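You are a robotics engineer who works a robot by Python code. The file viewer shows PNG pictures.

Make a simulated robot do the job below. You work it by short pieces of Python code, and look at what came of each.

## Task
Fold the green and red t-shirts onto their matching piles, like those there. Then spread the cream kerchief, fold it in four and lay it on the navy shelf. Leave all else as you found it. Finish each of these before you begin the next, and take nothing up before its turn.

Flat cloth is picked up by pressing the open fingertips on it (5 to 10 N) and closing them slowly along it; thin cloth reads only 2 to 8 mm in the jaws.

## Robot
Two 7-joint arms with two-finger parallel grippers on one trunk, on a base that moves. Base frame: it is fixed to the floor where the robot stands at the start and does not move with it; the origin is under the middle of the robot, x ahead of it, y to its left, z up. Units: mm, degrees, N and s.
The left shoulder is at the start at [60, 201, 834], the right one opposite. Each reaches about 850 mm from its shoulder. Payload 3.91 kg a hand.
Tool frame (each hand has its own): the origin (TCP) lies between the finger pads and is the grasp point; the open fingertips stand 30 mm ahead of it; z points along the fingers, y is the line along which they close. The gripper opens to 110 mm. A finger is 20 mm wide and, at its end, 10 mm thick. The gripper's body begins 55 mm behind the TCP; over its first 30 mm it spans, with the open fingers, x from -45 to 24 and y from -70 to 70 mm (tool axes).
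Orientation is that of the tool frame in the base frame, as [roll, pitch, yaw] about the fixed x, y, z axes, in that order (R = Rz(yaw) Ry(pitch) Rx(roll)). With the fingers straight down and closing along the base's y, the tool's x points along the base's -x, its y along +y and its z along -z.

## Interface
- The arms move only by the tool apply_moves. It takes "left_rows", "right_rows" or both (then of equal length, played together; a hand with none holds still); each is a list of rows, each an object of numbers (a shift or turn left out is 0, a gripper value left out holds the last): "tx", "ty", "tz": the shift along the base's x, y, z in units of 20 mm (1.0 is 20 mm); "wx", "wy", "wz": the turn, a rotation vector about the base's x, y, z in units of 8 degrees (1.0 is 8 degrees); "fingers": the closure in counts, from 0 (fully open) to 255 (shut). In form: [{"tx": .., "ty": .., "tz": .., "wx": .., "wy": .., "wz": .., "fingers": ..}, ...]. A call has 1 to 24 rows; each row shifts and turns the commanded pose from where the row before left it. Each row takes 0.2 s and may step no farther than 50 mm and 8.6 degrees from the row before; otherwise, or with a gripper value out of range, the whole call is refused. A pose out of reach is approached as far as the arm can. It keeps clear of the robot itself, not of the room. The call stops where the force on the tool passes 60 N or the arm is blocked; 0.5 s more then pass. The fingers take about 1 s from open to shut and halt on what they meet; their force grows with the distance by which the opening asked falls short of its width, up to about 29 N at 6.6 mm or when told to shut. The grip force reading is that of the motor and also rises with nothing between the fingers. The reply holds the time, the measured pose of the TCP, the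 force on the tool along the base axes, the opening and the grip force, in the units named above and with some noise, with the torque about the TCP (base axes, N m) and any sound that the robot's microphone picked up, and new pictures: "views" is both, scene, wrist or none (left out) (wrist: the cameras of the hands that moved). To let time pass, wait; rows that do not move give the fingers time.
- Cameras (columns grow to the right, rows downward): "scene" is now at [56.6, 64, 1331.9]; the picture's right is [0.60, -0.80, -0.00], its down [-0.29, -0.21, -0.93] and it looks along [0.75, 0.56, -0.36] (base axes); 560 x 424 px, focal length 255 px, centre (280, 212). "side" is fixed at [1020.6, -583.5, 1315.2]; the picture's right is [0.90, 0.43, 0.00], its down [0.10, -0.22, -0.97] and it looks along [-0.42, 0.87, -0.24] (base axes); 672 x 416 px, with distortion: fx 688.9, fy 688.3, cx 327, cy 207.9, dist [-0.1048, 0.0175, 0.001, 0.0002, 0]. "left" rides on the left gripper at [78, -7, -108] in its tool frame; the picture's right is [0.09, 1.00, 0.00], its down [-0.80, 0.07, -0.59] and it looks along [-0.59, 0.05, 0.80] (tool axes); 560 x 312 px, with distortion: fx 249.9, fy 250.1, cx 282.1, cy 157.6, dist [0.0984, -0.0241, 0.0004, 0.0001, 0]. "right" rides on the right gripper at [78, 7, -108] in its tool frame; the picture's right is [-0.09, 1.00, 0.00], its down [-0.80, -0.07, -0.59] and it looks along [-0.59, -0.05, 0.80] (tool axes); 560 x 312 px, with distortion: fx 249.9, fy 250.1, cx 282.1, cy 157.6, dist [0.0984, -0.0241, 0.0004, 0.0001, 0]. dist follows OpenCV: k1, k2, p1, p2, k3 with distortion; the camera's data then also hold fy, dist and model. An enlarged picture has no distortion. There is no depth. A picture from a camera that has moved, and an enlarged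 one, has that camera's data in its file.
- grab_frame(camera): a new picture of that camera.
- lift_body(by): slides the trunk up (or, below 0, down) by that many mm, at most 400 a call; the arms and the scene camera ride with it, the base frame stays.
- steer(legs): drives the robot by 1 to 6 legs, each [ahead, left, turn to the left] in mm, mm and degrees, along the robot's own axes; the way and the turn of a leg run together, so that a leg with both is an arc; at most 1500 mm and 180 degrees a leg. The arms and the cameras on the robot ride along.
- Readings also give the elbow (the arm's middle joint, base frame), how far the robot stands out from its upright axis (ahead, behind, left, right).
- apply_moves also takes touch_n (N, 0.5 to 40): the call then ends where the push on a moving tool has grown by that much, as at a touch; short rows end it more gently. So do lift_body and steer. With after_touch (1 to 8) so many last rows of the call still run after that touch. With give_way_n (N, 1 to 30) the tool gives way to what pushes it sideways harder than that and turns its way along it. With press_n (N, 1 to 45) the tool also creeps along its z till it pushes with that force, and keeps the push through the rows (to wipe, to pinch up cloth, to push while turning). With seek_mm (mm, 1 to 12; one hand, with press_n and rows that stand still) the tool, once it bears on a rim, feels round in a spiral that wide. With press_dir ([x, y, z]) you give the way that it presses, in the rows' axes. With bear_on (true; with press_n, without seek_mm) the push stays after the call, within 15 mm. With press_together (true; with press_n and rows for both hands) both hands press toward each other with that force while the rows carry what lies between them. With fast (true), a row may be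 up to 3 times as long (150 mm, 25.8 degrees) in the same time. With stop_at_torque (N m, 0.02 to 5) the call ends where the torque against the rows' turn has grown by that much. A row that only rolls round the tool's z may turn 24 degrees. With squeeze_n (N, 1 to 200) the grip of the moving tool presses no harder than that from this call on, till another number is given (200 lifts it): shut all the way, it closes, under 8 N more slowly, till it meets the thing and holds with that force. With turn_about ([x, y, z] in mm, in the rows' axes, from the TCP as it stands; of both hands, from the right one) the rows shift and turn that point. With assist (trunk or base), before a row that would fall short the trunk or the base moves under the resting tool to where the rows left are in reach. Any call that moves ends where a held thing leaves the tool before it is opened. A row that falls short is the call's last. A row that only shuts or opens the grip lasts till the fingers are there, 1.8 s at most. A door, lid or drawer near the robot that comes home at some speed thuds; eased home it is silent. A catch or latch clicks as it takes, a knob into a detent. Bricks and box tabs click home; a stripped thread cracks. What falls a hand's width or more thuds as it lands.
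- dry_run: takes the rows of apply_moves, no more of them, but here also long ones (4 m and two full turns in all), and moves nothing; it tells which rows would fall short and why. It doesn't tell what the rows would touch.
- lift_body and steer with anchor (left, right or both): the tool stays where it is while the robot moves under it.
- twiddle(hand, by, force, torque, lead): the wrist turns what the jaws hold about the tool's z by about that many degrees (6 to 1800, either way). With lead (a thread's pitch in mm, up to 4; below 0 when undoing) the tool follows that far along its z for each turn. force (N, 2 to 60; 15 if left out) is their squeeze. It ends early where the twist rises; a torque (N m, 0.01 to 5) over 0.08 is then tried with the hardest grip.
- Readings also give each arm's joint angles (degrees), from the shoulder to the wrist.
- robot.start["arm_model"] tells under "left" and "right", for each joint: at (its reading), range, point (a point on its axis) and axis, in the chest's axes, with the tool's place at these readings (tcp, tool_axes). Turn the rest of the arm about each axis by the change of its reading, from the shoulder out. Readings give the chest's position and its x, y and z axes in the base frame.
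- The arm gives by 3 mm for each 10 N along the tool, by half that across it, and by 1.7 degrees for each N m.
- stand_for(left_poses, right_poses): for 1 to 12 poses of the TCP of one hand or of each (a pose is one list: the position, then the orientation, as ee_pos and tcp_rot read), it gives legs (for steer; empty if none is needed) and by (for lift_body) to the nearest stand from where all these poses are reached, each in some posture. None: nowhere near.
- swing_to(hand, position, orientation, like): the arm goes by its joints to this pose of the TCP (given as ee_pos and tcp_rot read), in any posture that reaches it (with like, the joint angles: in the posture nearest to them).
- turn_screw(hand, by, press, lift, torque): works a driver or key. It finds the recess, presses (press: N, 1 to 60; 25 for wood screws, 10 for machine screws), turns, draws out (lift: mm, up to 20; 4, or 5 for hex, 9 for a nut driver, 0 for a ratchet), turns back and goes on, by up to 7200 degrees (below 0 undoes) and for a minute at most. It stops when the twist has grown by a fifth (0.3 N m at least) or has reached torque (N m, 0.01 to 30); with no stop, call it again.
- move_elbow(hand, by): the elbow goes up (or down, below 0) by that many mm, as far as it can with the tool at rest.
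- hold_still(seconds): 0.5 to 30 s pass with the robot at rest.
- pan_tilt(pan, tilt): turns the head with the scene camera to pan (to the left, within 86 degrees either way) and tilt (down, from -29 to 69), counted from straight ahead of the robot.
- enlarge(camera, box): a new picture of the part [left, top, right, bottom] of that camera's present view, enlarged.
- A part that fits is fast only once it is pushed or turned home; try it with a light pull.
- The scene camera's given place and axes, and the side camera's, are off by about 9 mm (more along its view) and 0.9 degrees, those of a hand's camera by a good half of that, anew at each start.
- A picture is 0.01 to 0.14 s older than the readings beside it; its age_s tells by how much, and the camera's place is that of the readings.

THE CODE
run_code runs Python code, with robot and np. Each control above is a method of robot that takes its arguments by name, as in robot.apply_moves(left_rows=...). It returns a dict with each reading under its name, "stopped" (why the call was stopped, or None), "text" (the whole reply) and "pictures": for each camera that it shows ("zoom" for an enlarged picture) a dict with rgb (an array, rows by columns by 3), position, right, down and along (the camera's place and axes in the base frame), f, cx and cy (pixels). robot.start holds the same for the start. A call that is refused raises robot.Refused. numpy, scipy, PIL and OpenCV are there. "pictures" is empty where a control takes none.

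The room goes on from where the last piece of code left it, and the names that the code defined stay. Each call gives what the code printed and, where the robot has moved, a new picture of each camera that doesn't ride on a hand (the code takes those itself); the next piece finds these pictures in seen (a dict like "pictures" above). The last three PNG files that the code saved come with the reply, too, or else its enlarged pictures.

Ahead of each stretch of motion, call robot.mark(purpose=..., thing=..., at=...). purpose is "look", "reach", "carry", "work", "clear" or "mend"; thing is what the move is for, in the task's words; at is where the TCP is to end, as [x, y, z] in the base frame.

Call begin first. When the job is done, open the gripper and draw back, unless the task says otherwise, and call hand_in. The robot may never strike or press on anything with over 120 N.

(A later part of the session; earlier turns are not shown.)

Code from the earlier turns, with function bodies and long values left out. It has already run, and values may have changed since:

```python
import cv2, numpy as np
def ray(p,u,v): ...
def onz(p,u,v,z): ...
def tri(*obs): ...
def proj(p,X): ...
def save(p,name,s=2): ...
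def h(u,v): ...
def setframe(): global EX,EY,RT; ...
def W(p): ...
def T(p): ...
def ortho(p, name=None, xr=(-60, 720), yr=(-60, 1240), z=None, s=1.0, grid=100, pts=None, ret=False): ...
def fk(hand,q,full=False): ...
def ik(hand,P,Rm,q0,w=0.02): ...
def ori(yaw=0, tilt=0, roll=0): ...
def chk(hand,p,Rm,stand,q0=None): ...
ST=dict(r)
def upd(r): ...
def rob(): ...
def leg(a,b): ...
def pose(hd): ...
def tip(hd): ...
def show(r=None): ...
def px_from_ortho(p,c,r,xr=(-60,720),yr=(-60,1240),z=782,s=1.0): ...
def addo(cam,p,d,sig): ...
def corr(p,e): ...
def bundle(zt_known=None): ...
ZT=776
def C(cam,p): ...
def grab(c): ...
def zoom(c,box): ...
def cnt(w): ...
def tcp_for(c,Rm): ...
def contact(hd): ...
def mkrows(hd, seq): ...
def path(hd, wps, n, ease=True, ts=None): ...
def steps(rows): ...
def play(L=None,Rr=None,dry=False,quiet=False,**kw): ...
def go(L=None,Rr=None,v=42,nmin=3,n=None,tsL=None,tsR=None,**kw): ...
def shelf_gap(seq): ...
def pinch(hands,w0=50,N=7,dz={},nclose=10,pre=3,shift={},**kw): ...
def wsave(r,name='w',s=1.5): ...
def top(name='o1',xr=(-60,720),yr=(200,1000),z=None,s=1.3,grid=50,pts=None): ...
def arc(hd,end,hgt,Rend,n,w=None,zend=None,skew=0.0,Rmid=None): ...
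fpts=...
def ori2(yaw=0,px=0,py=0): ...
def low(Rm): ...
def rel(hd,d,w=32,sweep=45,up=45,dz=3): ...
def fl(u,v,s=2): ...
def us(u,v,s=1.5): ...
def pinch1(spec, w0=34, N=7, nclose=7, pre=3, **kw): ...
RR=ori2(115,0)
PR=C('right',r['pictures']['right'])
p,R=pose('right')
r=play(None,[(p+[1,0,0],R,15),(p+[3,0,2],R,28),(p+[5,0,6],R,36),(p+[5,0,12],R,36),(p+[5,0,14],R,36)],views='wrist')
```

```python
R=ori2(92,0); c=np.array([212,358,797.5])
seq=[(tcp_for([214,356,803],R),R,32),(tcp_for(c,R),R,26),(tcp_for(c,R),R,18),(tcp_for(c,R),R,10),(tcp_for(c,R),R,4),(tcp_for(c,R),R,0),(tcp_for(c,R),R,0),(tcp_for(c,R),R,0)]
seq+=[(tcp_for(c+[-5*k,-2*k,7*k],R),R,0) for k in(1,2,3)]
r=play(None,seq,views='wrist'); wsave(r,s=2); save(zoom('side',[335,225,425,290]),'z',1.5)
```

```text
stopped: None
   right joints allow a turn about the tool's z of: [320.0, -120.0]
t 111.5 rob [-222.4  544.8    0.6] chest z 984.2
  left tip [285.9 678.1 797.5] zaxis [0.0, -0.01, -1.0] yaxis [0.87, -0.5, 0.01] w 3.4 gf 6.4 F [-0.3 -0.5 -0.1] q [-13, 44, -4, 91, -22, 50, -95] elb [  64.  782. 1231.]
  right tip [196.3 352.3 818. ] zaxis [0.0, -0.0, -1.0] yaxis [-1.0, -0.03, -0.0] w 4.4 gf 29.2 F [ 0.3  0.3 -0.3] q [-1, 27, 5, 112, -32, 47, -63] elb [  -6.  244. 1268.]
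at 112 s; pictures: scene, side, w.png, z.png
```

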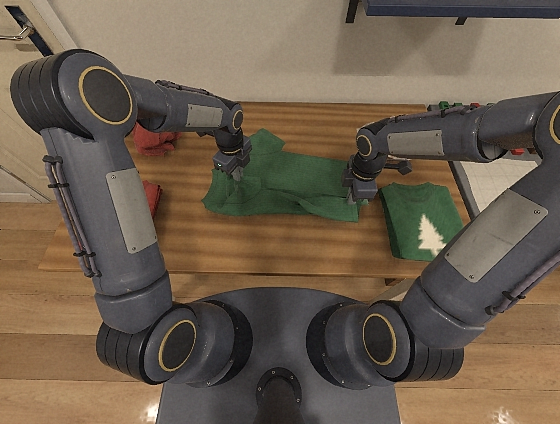

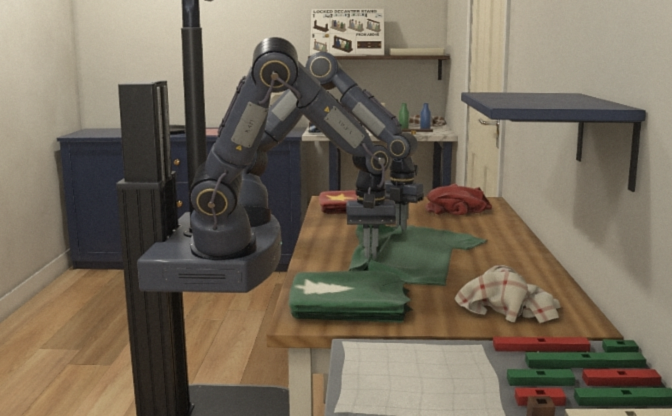

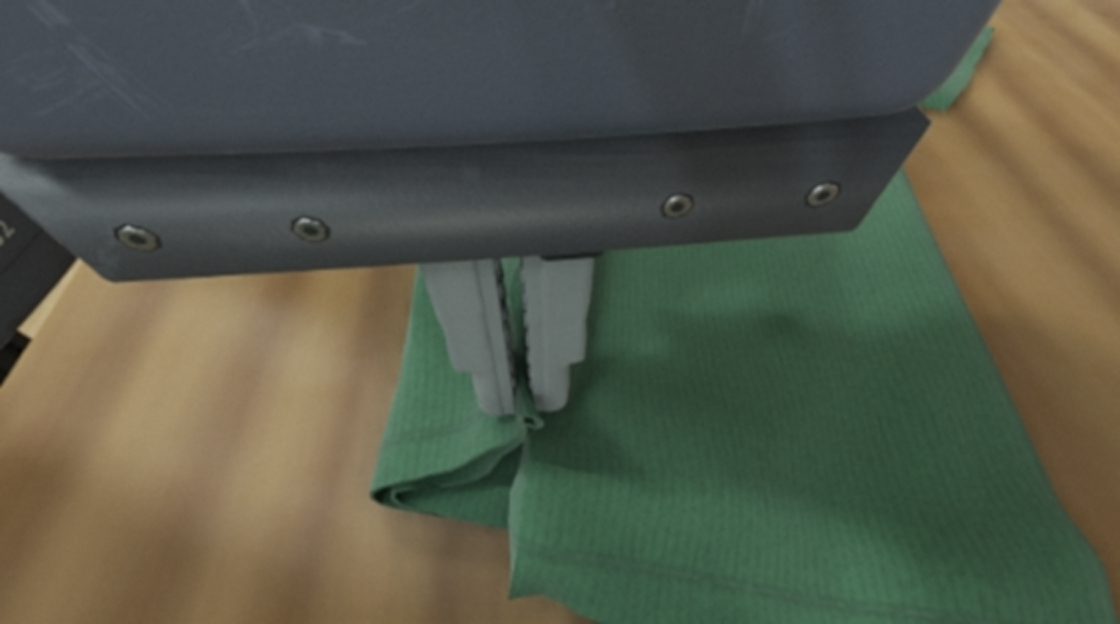

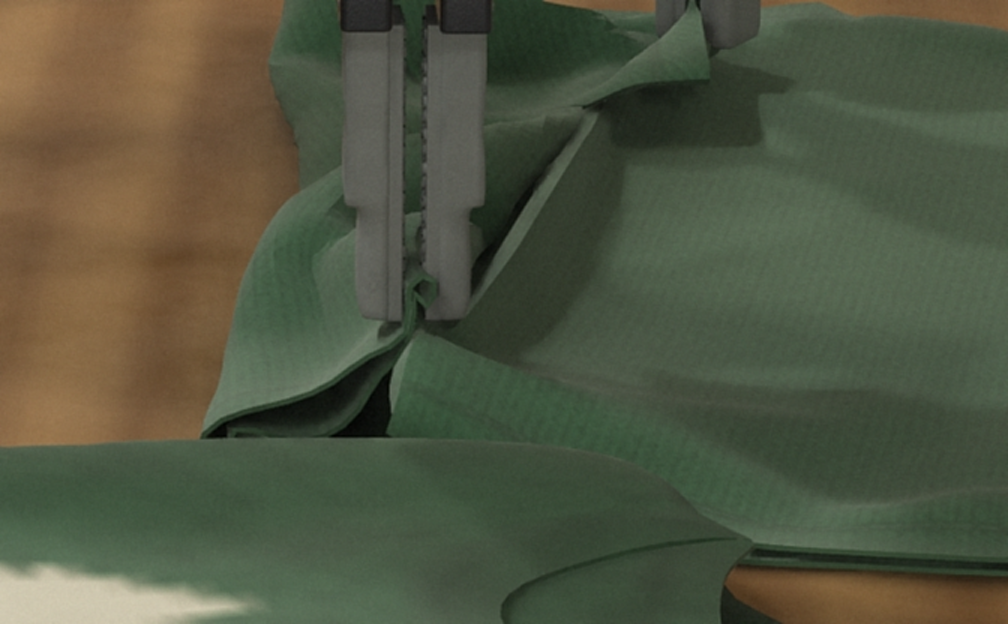

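```python
save(zoom('side',[355,246,391,270]),'z',1.5); z=zoom('right',[240,50,350,130]); save(z['rgb'][::-1,::-1],'z2',1.8); q=top(xr=(-60,600))
```

```text
at 112 s; pictures: z.png, z2.png, o1.png
```

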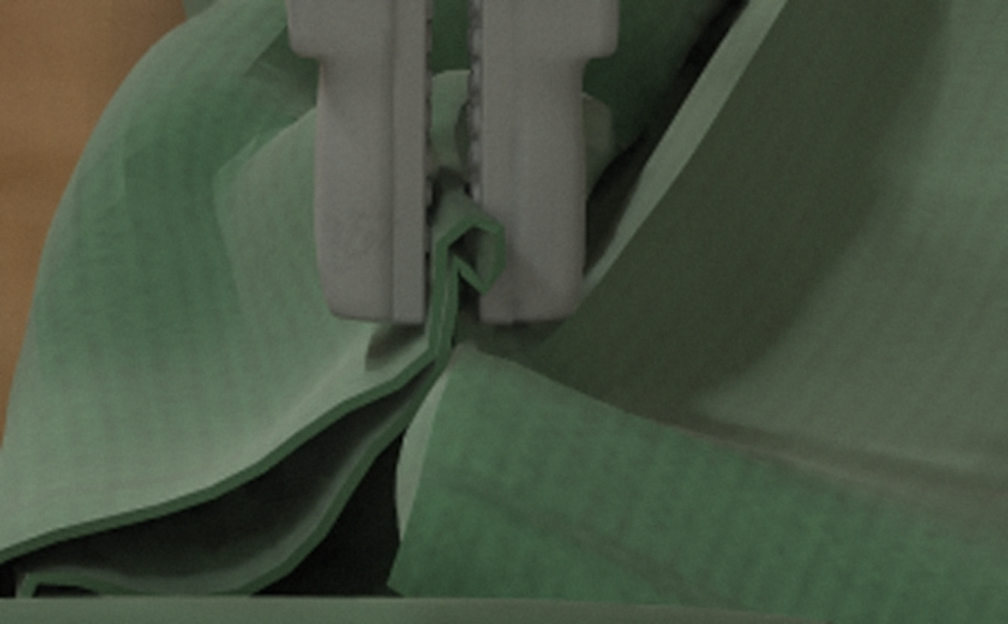

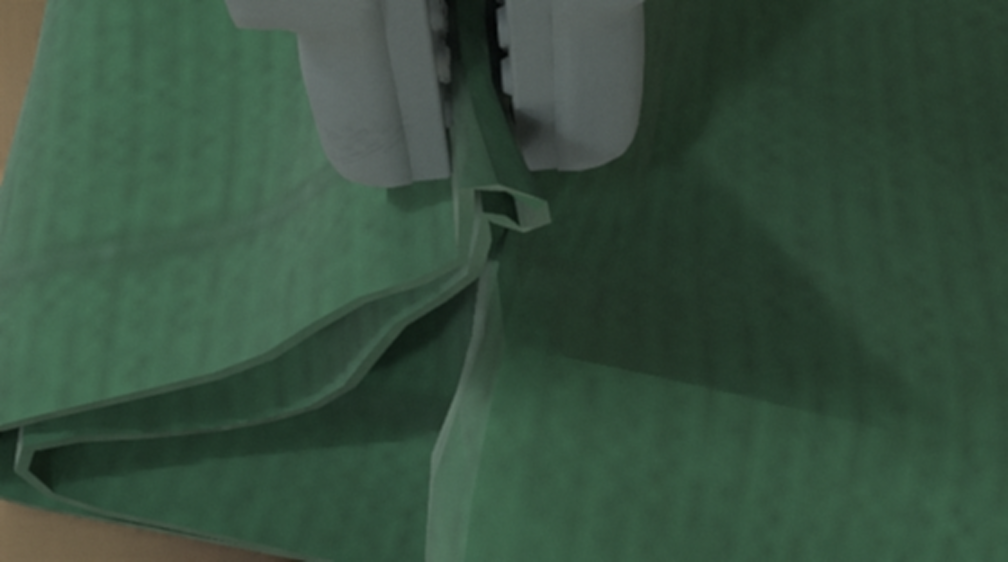

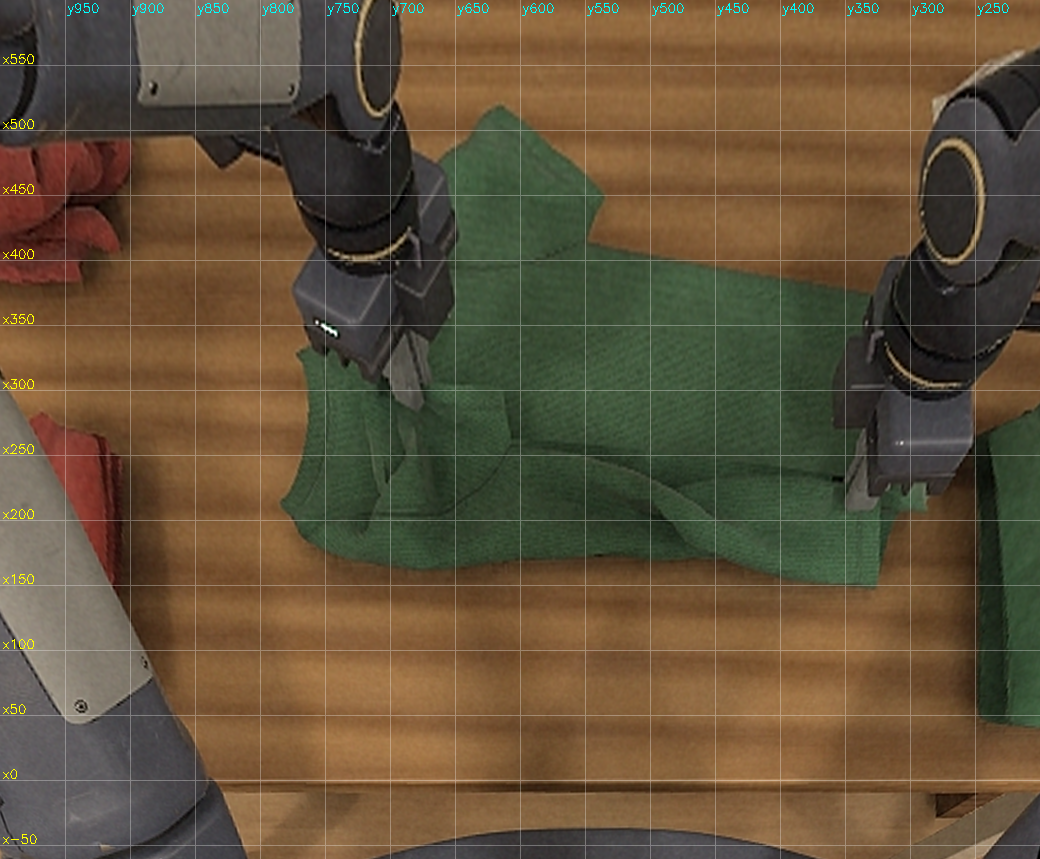

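```python
p,R=pose('right')
r=play(None,[(p+[0,0,0],R,14),(p+[-1,0,0],R,14),(p+[-4,0,-3],R,16),(p+[-10,0,-6],R,18),(p+[-16,0,-8],R,20),(p+[-18,0,-9],R,22)],views='wrist'); wsave(r,s=2); ZS=zoom('side',[345,238,405,278]); save(ZS,'z',1.5)
```

```text
stopped: None
   right joints allow a turn about the tool's z of: [320.0, -130.0]
t 118.1 rob [-222.4  544.8    0.6] chest z 984.2
  left tip [285.9 678.  797.5] zaxis [0.0, -0.01, -1.0] yaxis [0.87, -0.5, 0.01] w 3.4 gf 5.9 F [-0.5 -0.3  0. ] q [-13, 44, -4, 91, -22, 50, -95] elb [  64.  782. 1231.]
  right tip [178.7 351.6 810. ] zaxis [0.0, -0.0, -1.0] yaxis [-1.0, -0.03, -0.0] w 22.4 gf 0.0 F [-0.2 -0.1 -0.2] q [-1, 26, 4, 116, -33, 44, -61] elb [ -11.  243. 1270.]
at 118 s; pictures: scene, side, w.png, z.png
```

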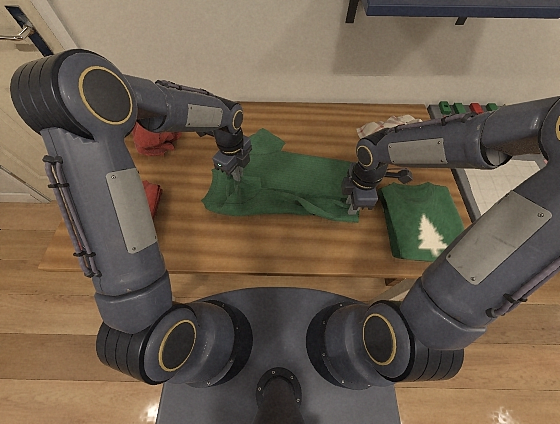

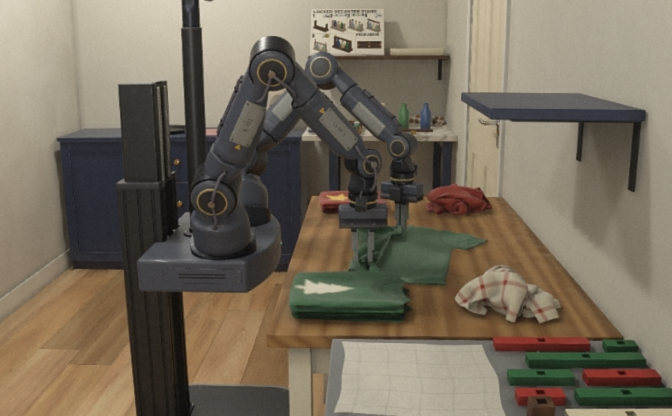

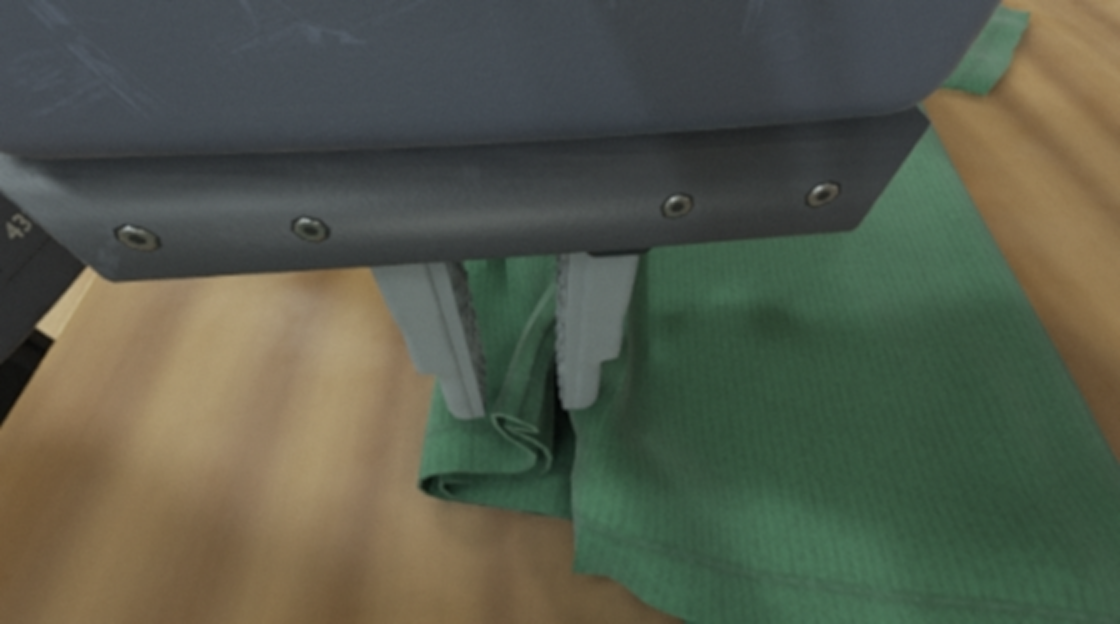

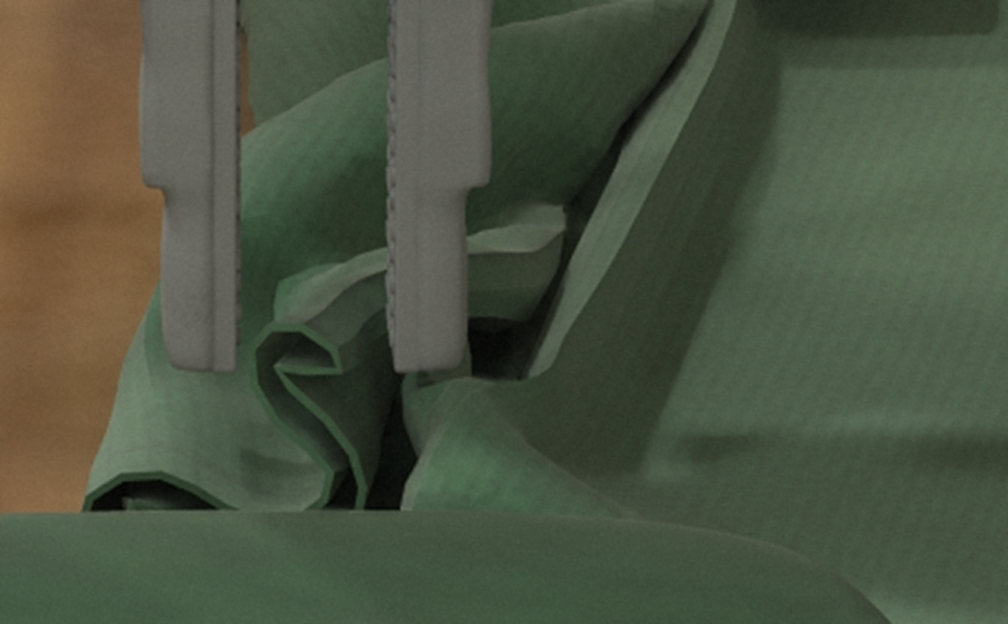

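```python
R=ori2(92,0)
pts=[((177,351,810),16),((175,351,809),14),((174,351,807),12),((174,351,804),12),((174,351,803),6),((174,351,803),0),((174,351,803),0),((174,351,803),0),((174,351,803),0),((167,349,806),0),((158,346,811),0),((148,343,816),0)]
r=play(None,[(tcp_for(c,R),R,w) for c,w in pts],views='wrist'); wsave(r,s=2); ZS=zoom('side',[335,232,405,278]); save(ZS,'z',1.5); q=top(xr=(-60,600))
```

```text
stopped: None
   right joints allow a turn about the tool's z of: [320.0, -120.0]
t 125.8 rob [-222.4  544.8    0.6] chest z 984.2
  left tip [285.8 677.9 797.6] zaxis [0.0, -0.01, -1.0] yaxis [0.87, -0.5, 0.01] w 3.4 gf 6.5 F [-0.5 -0.5 -0.1] q [-13, 44, -4, 91, -22, 50, -95] elb [  64.  782. 1231.]
  right tip [147.9 343.1 815.7] zaxis [0.0, -0.0, -1.0] yaxis [-1.0, -0.03, -0.0] w 3.9 gf 3.6 F [-0.   0.2 -0.3] q [0, 21, 4, 122, -33, 43, -62] elb [ -38.  237. 1281.]
at 126 s; pictures: scene, side, w.png, z.png, o1.png
```

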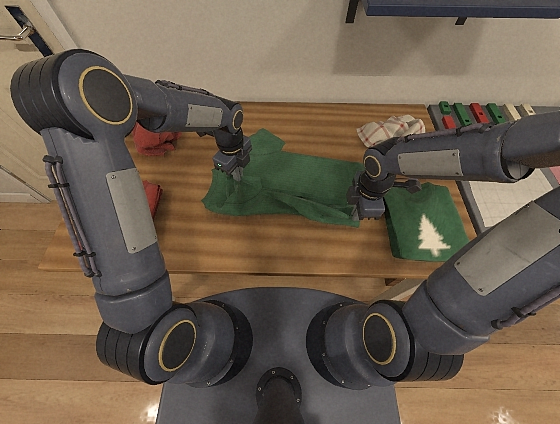

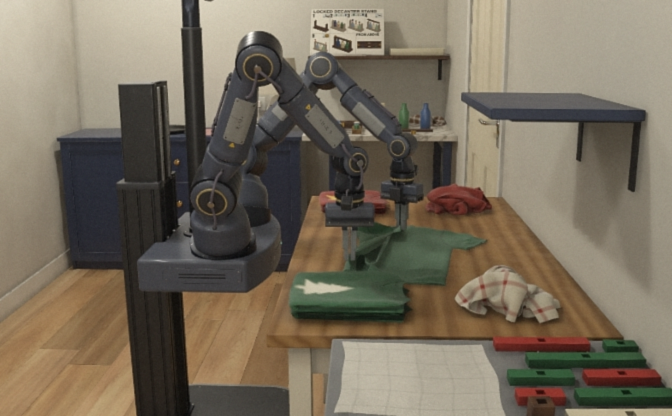

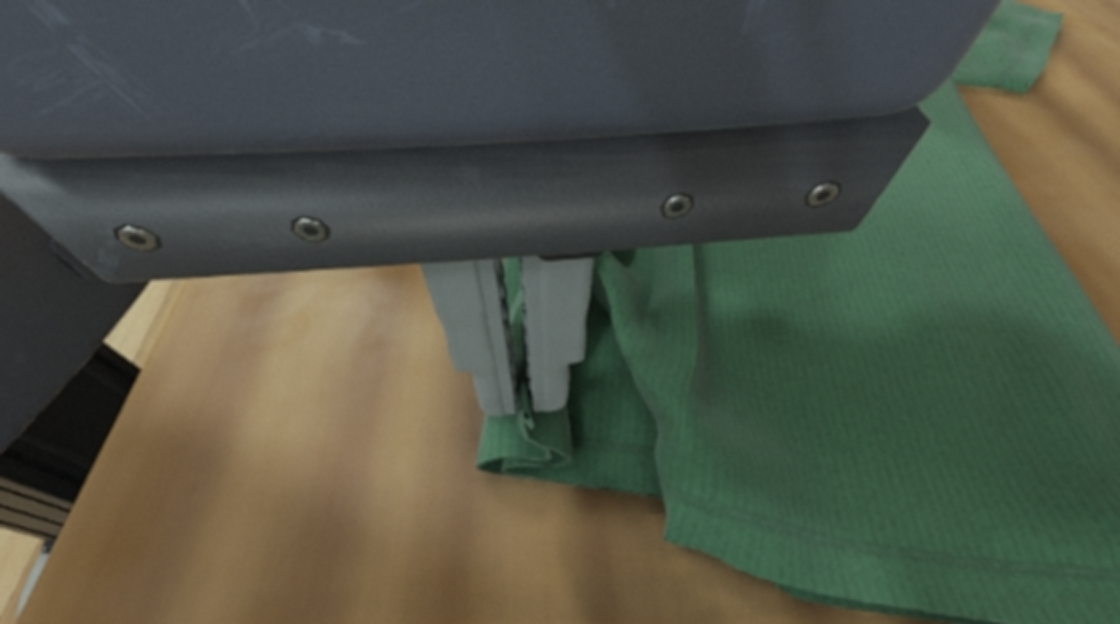

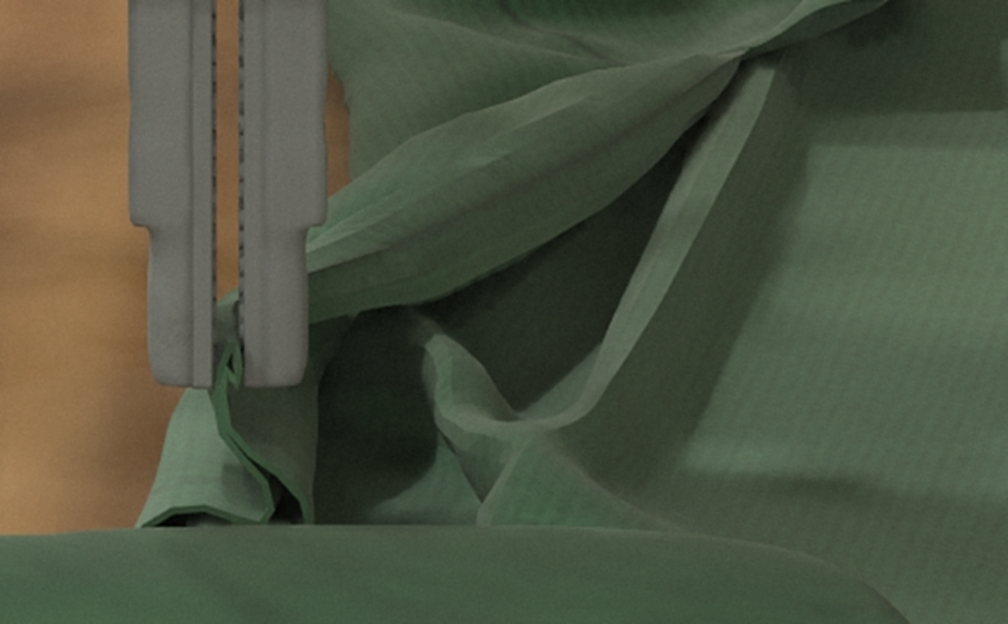

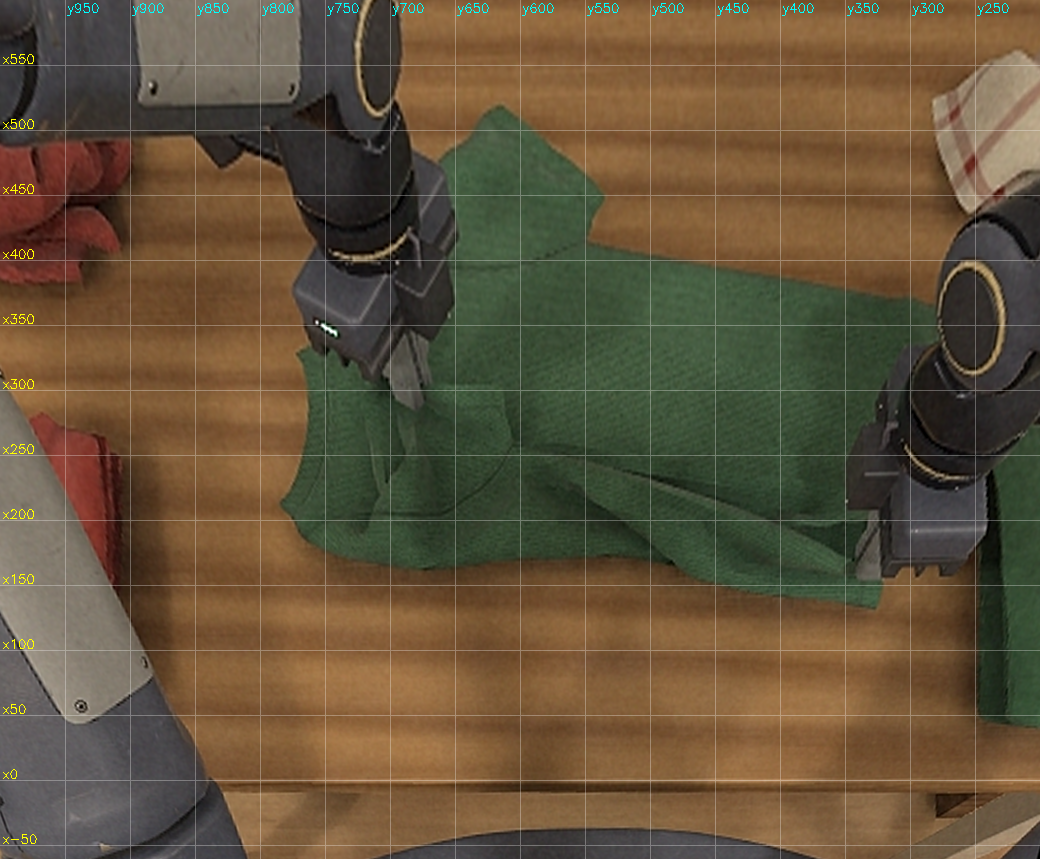

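```python
WL=[([282,650,ZT+130],ori2(-108,0),None),([272,630,ZT+258],ori2(-100,0),None)]
WR=[([182,322,ZT+110],ori2(85,0),None),([216,310,ZT+196],ori2(80,0),None)]
print(shelf_gap(path('right',WR,10)))
robot.mark(purpose='mend', thing='green t-shirt, hang out the pleats and lay it flat', at=W([19,674,ZT+48]).tolist())
r=go(WL,WR,n=11,tsL=[.47,1],tsR=[.47,1],views='wrist'); q=top(xr=(-60,600)); save(zoom('side',[300,130,500,300]),'z',1.5)
```

```text
115
stopped: None
   left joints allow a turn about the tool's z of: [110.0, -290.0] | right joints allow a turn about the tool's z of: [250.0, -110.0]
t 128.6 rob [-222.4  544.8    0.6] chest z 984.2
  left tip [ 271.9  630.1 1034.2] zaxis [-0.0, 0.0, -1.0] yaxis [0.98, -0.17, -0.0] w 3.4 gf 6.7 F [-0.3 -0.3 -0.3] q [-29, 31, -5, 70, -16, 88, -74] elb [ -10.  766. 1284.]
  right tip [216.3 309.9 972.3] zaxis [-0.01, -0.0, -1.0] yaxis [-0.99, 0.17, 0.01] w 3.9 gf 4.2 F [-0.1  0.  -0.1] q [-1, 15, 7, 95, -22, 75, -65] elb [ -75.  233. 1292.]
at 129 s; pictures: scene, side, o1.png, z.png
```

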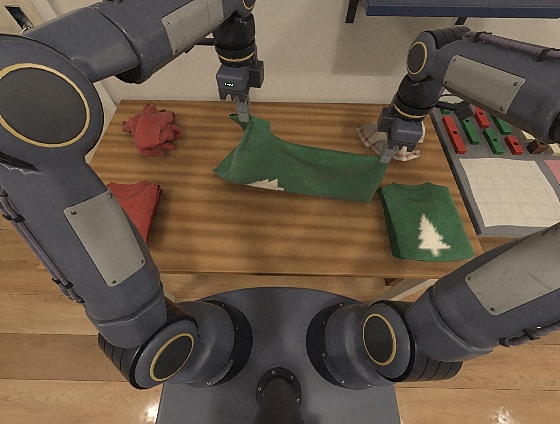

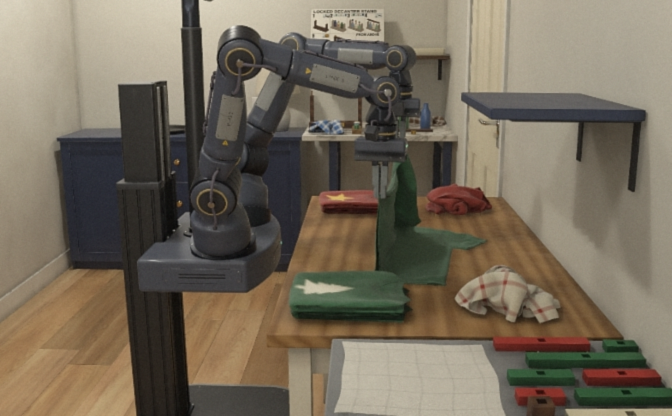

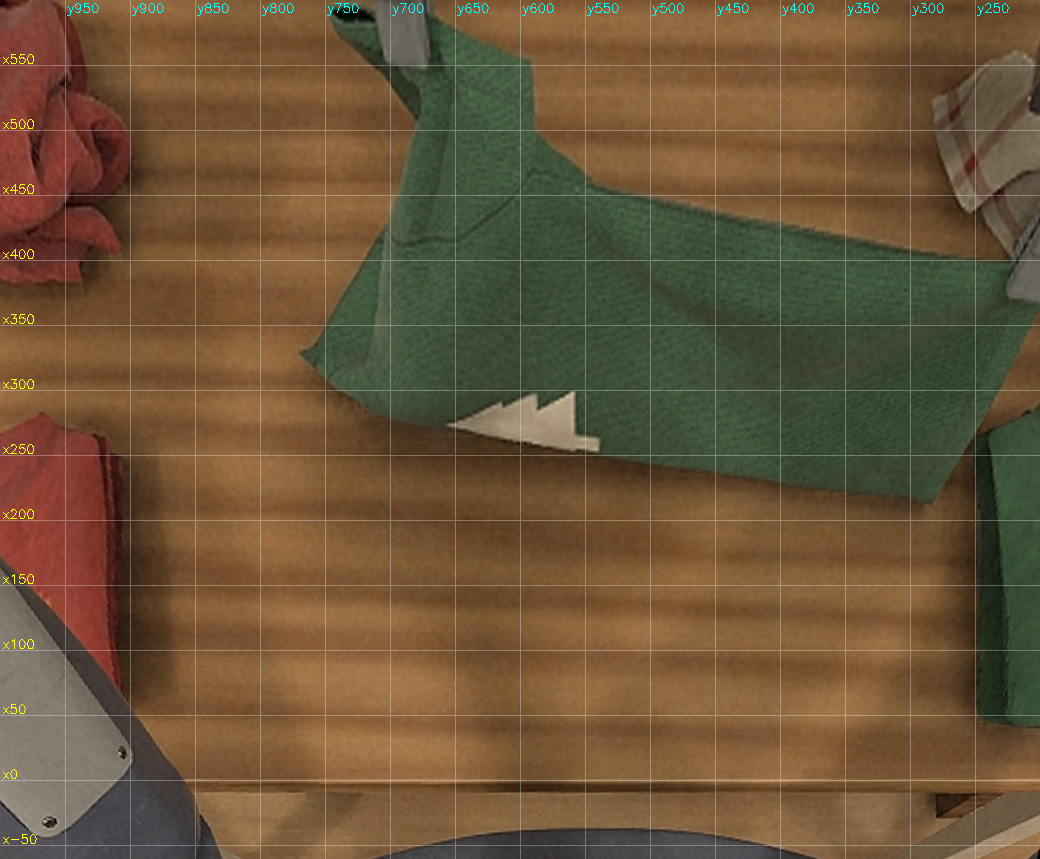

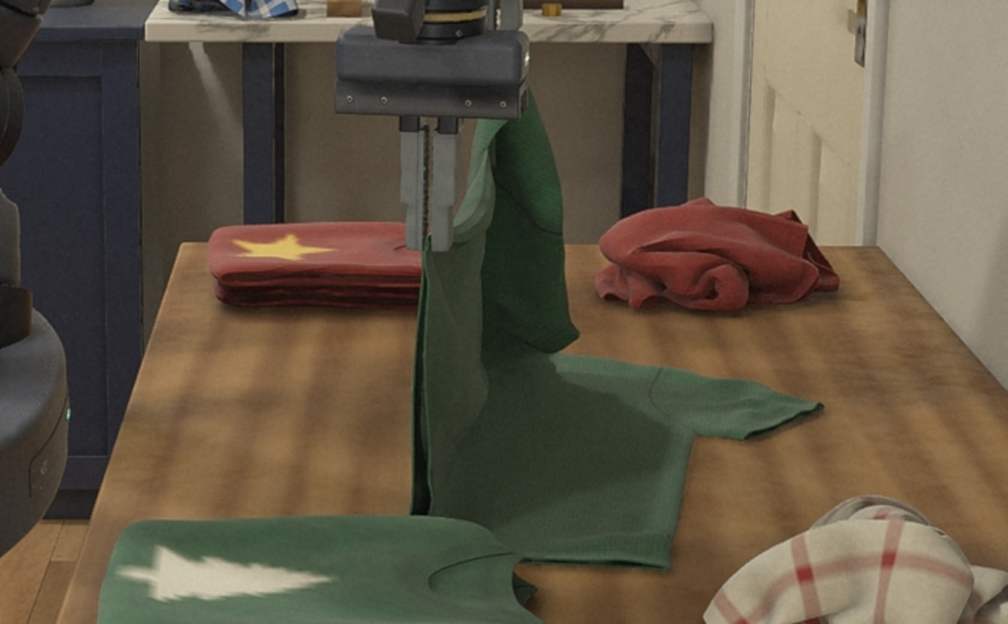

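```python
WL=[([135,650,ZT+150],ori2(-84,-6),None),([14,668,ZT+26],ori2(-70,-14),None)]
WR=[([115,326,ZT+112],ori2(80,-6),None),([24,342,ZT+22],ori2(80,-14),None)]
t=go(WL,WR,n=15,tsL=[.5,1],tsR=[.5,1],dry=True)
if 'every row' in t:
    r=go(WL,WR,n=15,tsL=[.5,1],tsR=[.5,1],views='wrist'); wsave(r); q=top(xr=(-60,600)); save(zoom('side',[280,180,500,300]),'z',1.5)
```

```text
{'left_rows': [28.7, 2.8], 'right_rows': [21.5, 1.3]}
every row is in reach
stopped: None
   left joints allow a turn about the tool's z of: [200.0, -290.0] | right joints allow a turn about the tool's z of: [310.0, -170.0]
t 133.0 rob [-222.4  544.8    0.6] chest z 984.3
  left tip [ 13.6 668.3 802.3] zaxis [-0.25, -0.01, -0.97] yaxis [0.91, 0.34, -0.23] w 3.4 gf 6.3 F [-0.2 -0.3  0.2] q [-31, 25, -12, 135, -12, 42, -37] elb [ -44.  784. 1298.]
  right tip [ 23.9 342.7 797.8] zaxis [-0.24, 0.0, -0.97] yaxis [-0.95, 0.18, 0.24] w 3.9 gf 3.6 F [ 0.9 -0.1  1.1] q [0, 18, 3, 136, -28, 45, -51] elb [ -56.  234. 1286.]
at 133 s; pictures: scene, side, w.png, o1.png, z.png
```

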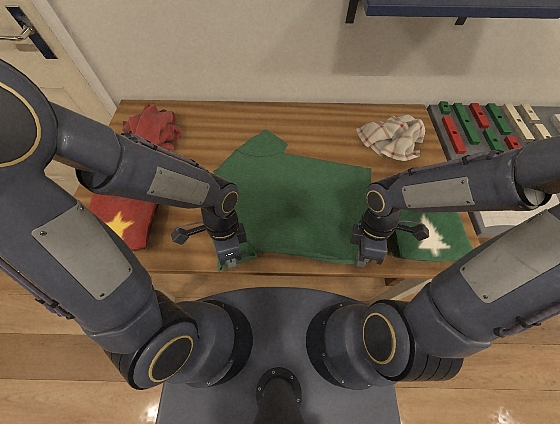

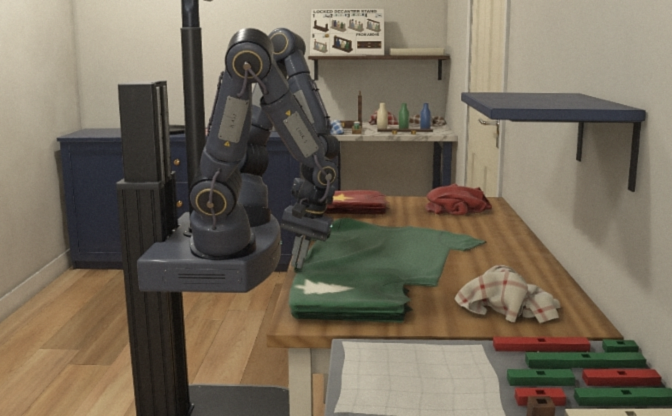

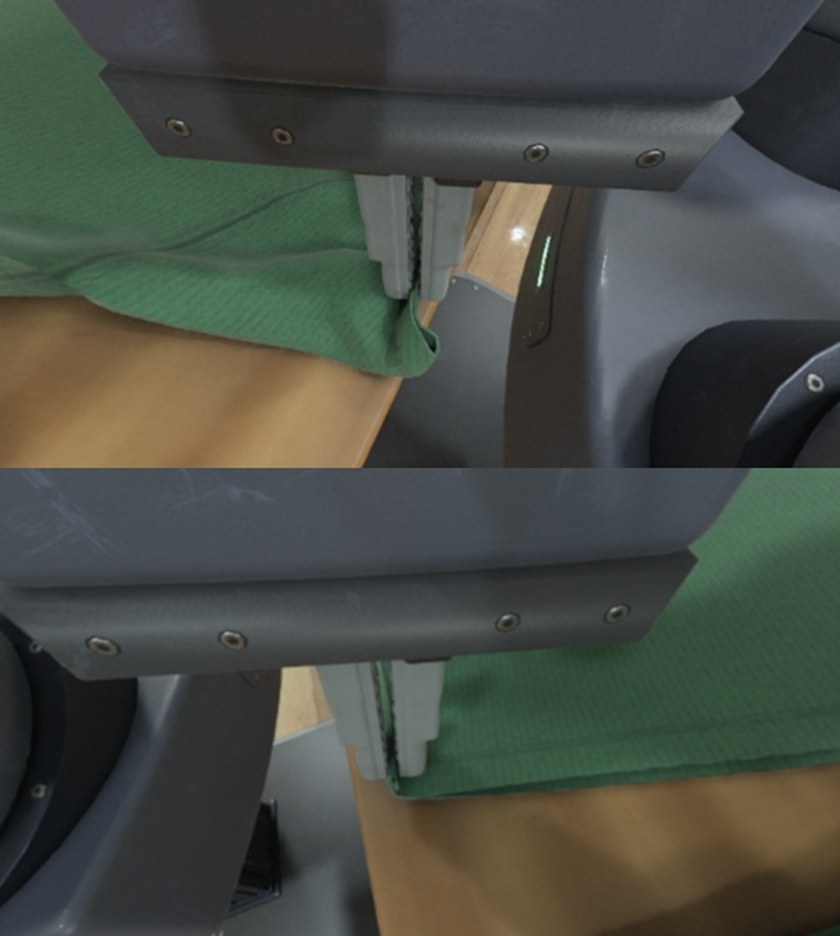

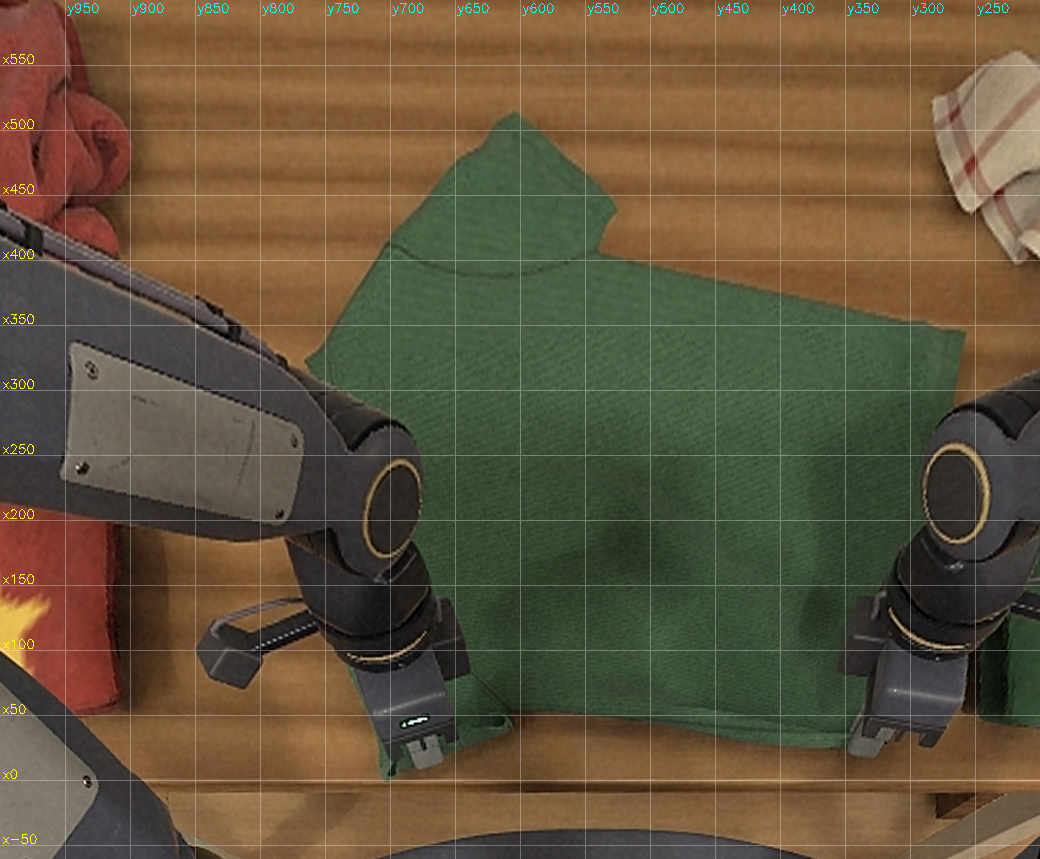

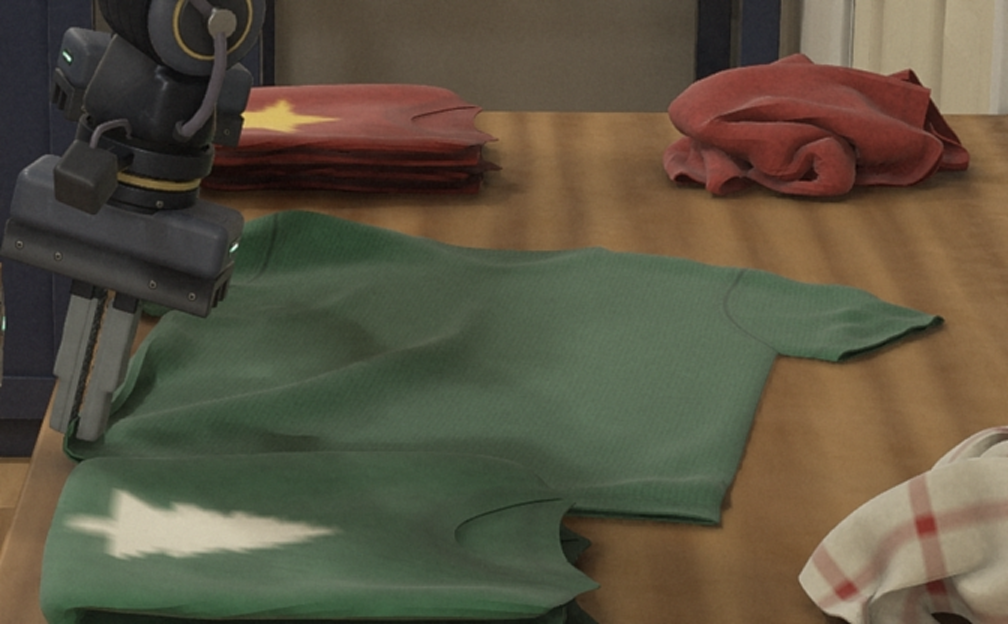

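```python
SC=np.array([229,575.]); SU=np.array([.211,.978]); SV=np.array([.978,-.211])
def S(lat,al,z): return np.r_[SC+lat*SV+al*SU,780+z]
WL=[(S(-190,41,84),ori2(-84,-8),None),(S(-97,37,120),ori2(-102,0),None),(S(-12,42,84),ori2(-120,0),None),(S(31,47,20),ori2(-130,0),None)]
WR=[(S(-138,-271,40),ori2(79,-12),None),(S(-97,-272,55),ori2(78,-12),None),(S(-60,-272,40),ori2(78,-16),None),(S(-40,-272,16),ori2(78,-22),None)]
ts=[.25,.52,.78,1]
t=go(WL,WR,n=18,tsL=ts,tsR=ts,dry=True)
if 'every row' in t:
    robot.mark(purpose='work', thing='green t-shirt, fold near side in', at=W(S(31,47,50)).tolist())
    r=go(WL,WR,n=18,tsL=ts,tsR=ts,views='wrist'); wsave(r); q=top(xr=(-60,600),pts=[S(l,a,0) for l in(-95,95) for a in(-290,-150,0,190)]); save(zoom('side',[280,180,500,300]),'z',1.5)
```

```text
{'left_rows': [26.9, 5.1], 'right_rows': [12.6, 1.4]}
every row is in reach
stopped: None
   left joints allow a turn about the tool's z of: [90.0, -330.0] | right joints allow a turn about the tool's z of: [310.0, -150.0]
t 137.3 rob [-222.4  544.8    0.6] chest z 984.3
  left tip [269.6 613.8 799.1] zaxis [-0.0, 0.0, -1.0] yaxis [0.77, -0.64, -0.0] w 3.4 gf 6.6 F [-0.5 -0.2 -0.5] q [-19, 46, -1, 91, -24, 51, -95] elb [  67.  752. 1231.]
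  right tip [132.7 316.7 796.3] zaxis [-0.37, -0.01, -0.93] yaxis [-0.91, 0.21, 0.36] w 3.9 gf 3.7 F [ 0.8 -0.1  2. ] q [4, 33, 2, 108, -23, 63, -60] elb [  25.  236. 1246.]
at 137 s; pictures: scene, side, w.png, o1.png, z.png
```

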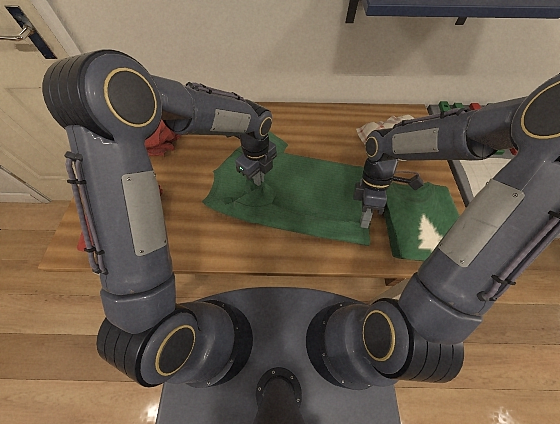

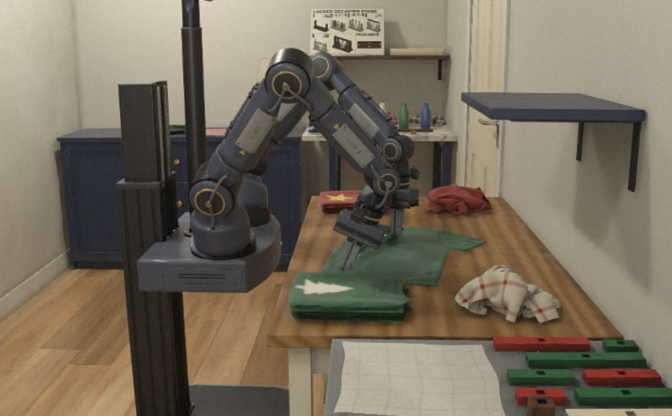

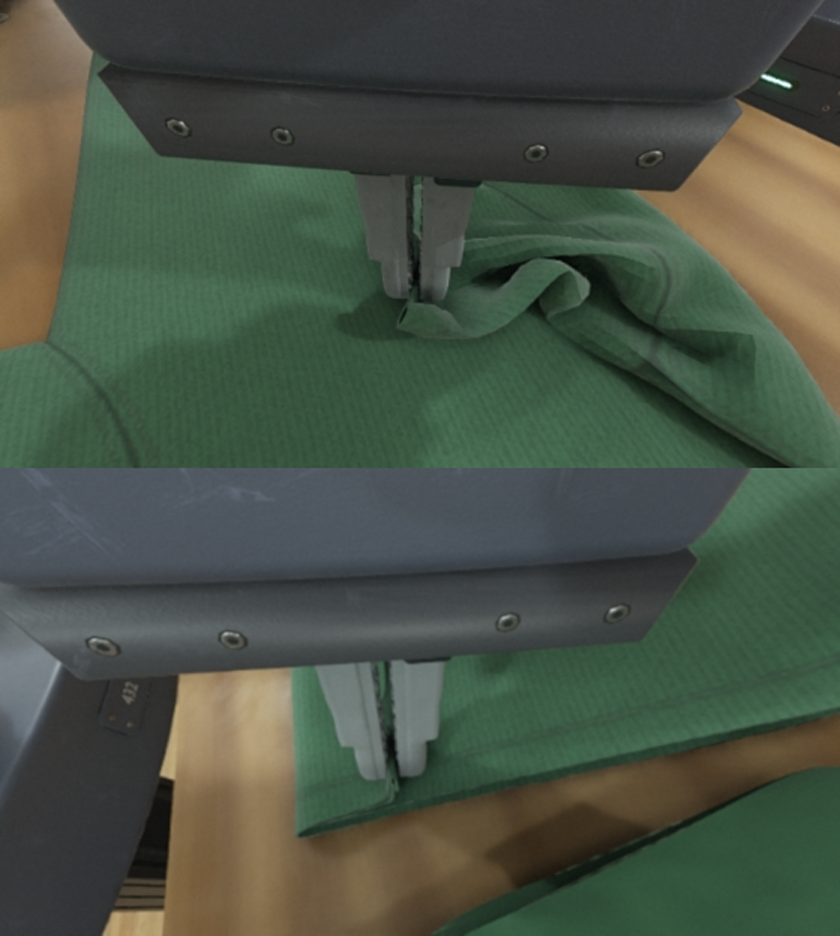

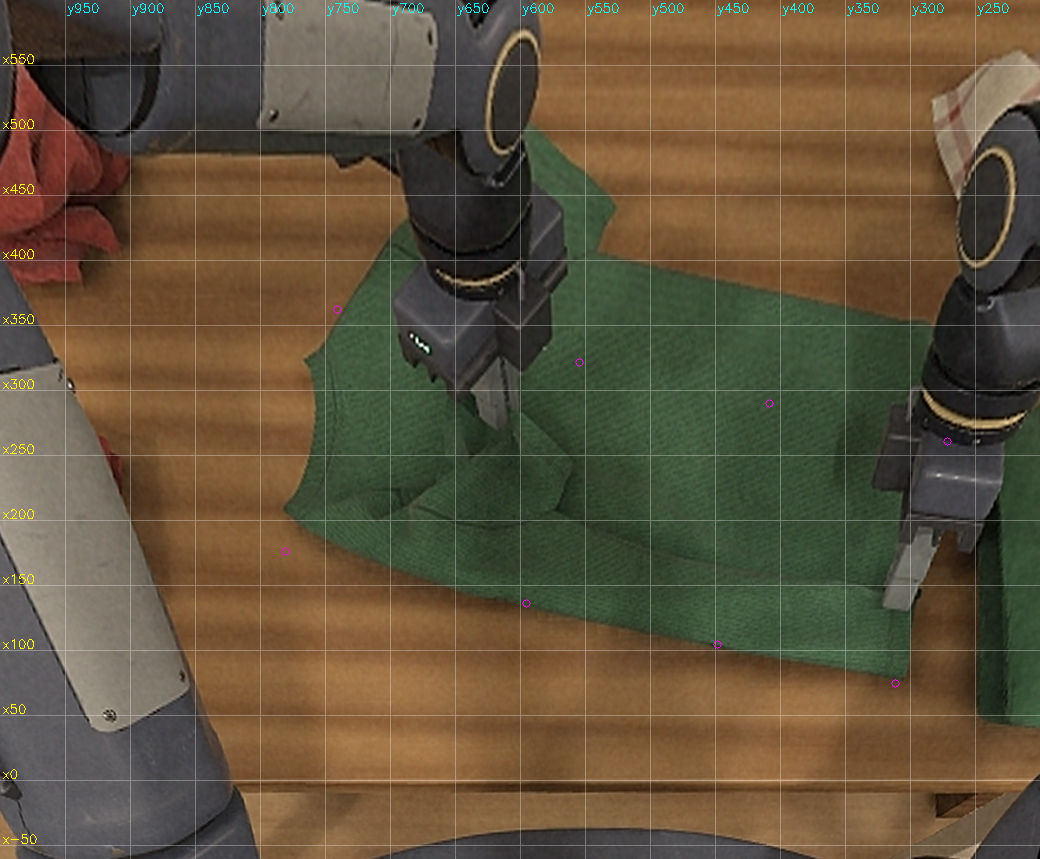

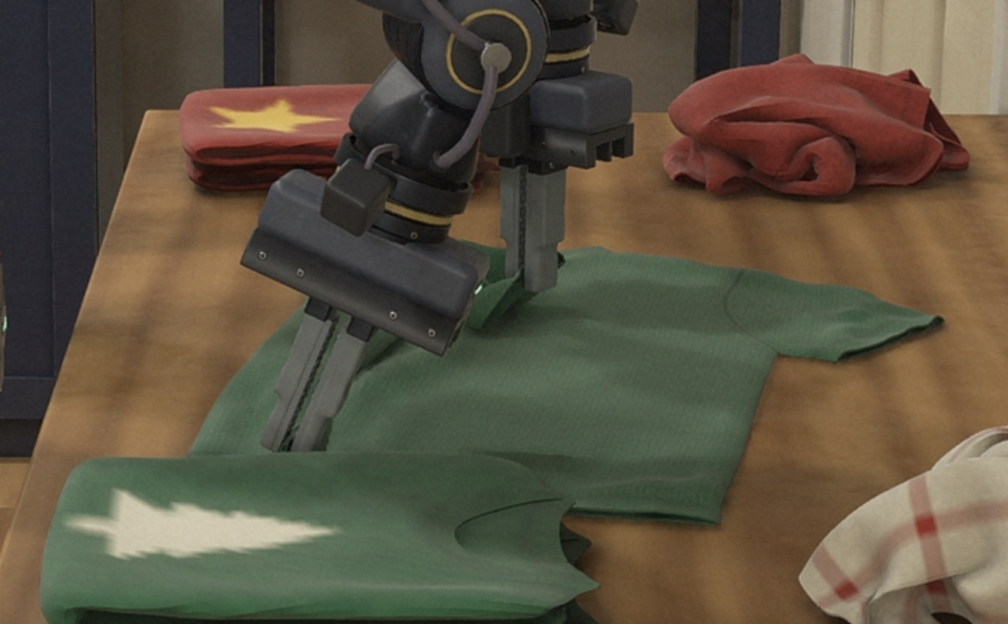

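```python
robot.mark(purpose='clear', thing='green t-shirt', at=W([330,605,ZT+100]).tolist())
def rel2(hd,d,w=30,out=12,up=45,n=3):
    p,R=pose(hd); d=np.array([d[0],d[1],0.]); d/=np.linalg.norm(d); z=np.array([0,0,1.])
    seq=[(p+z*1,R,w*.6),(p+z*2+d*2,R,w),(p+z*4+d*out*.5,R,w),(p+z*8+d*out,R,w)]
    for k in range(1,n+1): seq.append((p+z*(8+up*k/n)+d*(out+35*(k/n)**1.5),R,w))
    return seq
r=play(rel2('left',(.85,-.5)),rel2('right',SV,out=18),views='wrist'); wsave(r); q=top(xr=(-60,600)); save(zoom('side',[280,180,500,300]),'z',1.5)
```

```text
stopped: None
   left joints allow a turn about the tool's z of: [90.0, -320.0] | right joints allow a turn about the tool's z of: [310.0, -140.0]
t 139.2 rob [-222.4  544.8    0.6] chest z 984.3
  left tip [310.6 590.2 852. ] zaxis [-0.0, 0.0, -1.0] yaxis [0.77, -0.64, -0.0] w 30.4 gf 0.0 F [-0.2 -0.  -0.5] q [-21, 48, 1, 77, -22, 64, -97] elb [  72.  741. 1226.]
  right tip [184.2 305.6 849.7] zaxis [-0.37, -0.01, -0.93] yaxis [-0.91, 0.21, 0.37] w 29.9 gf 0.0 F [ 0.8 -0.2  1.8] q [3, 33, 3, 95, -21, 76, -65] elb [  23.  237. 1247.]
at 139 s; pictures: scene, side, w.png, o1.png, z.png
```

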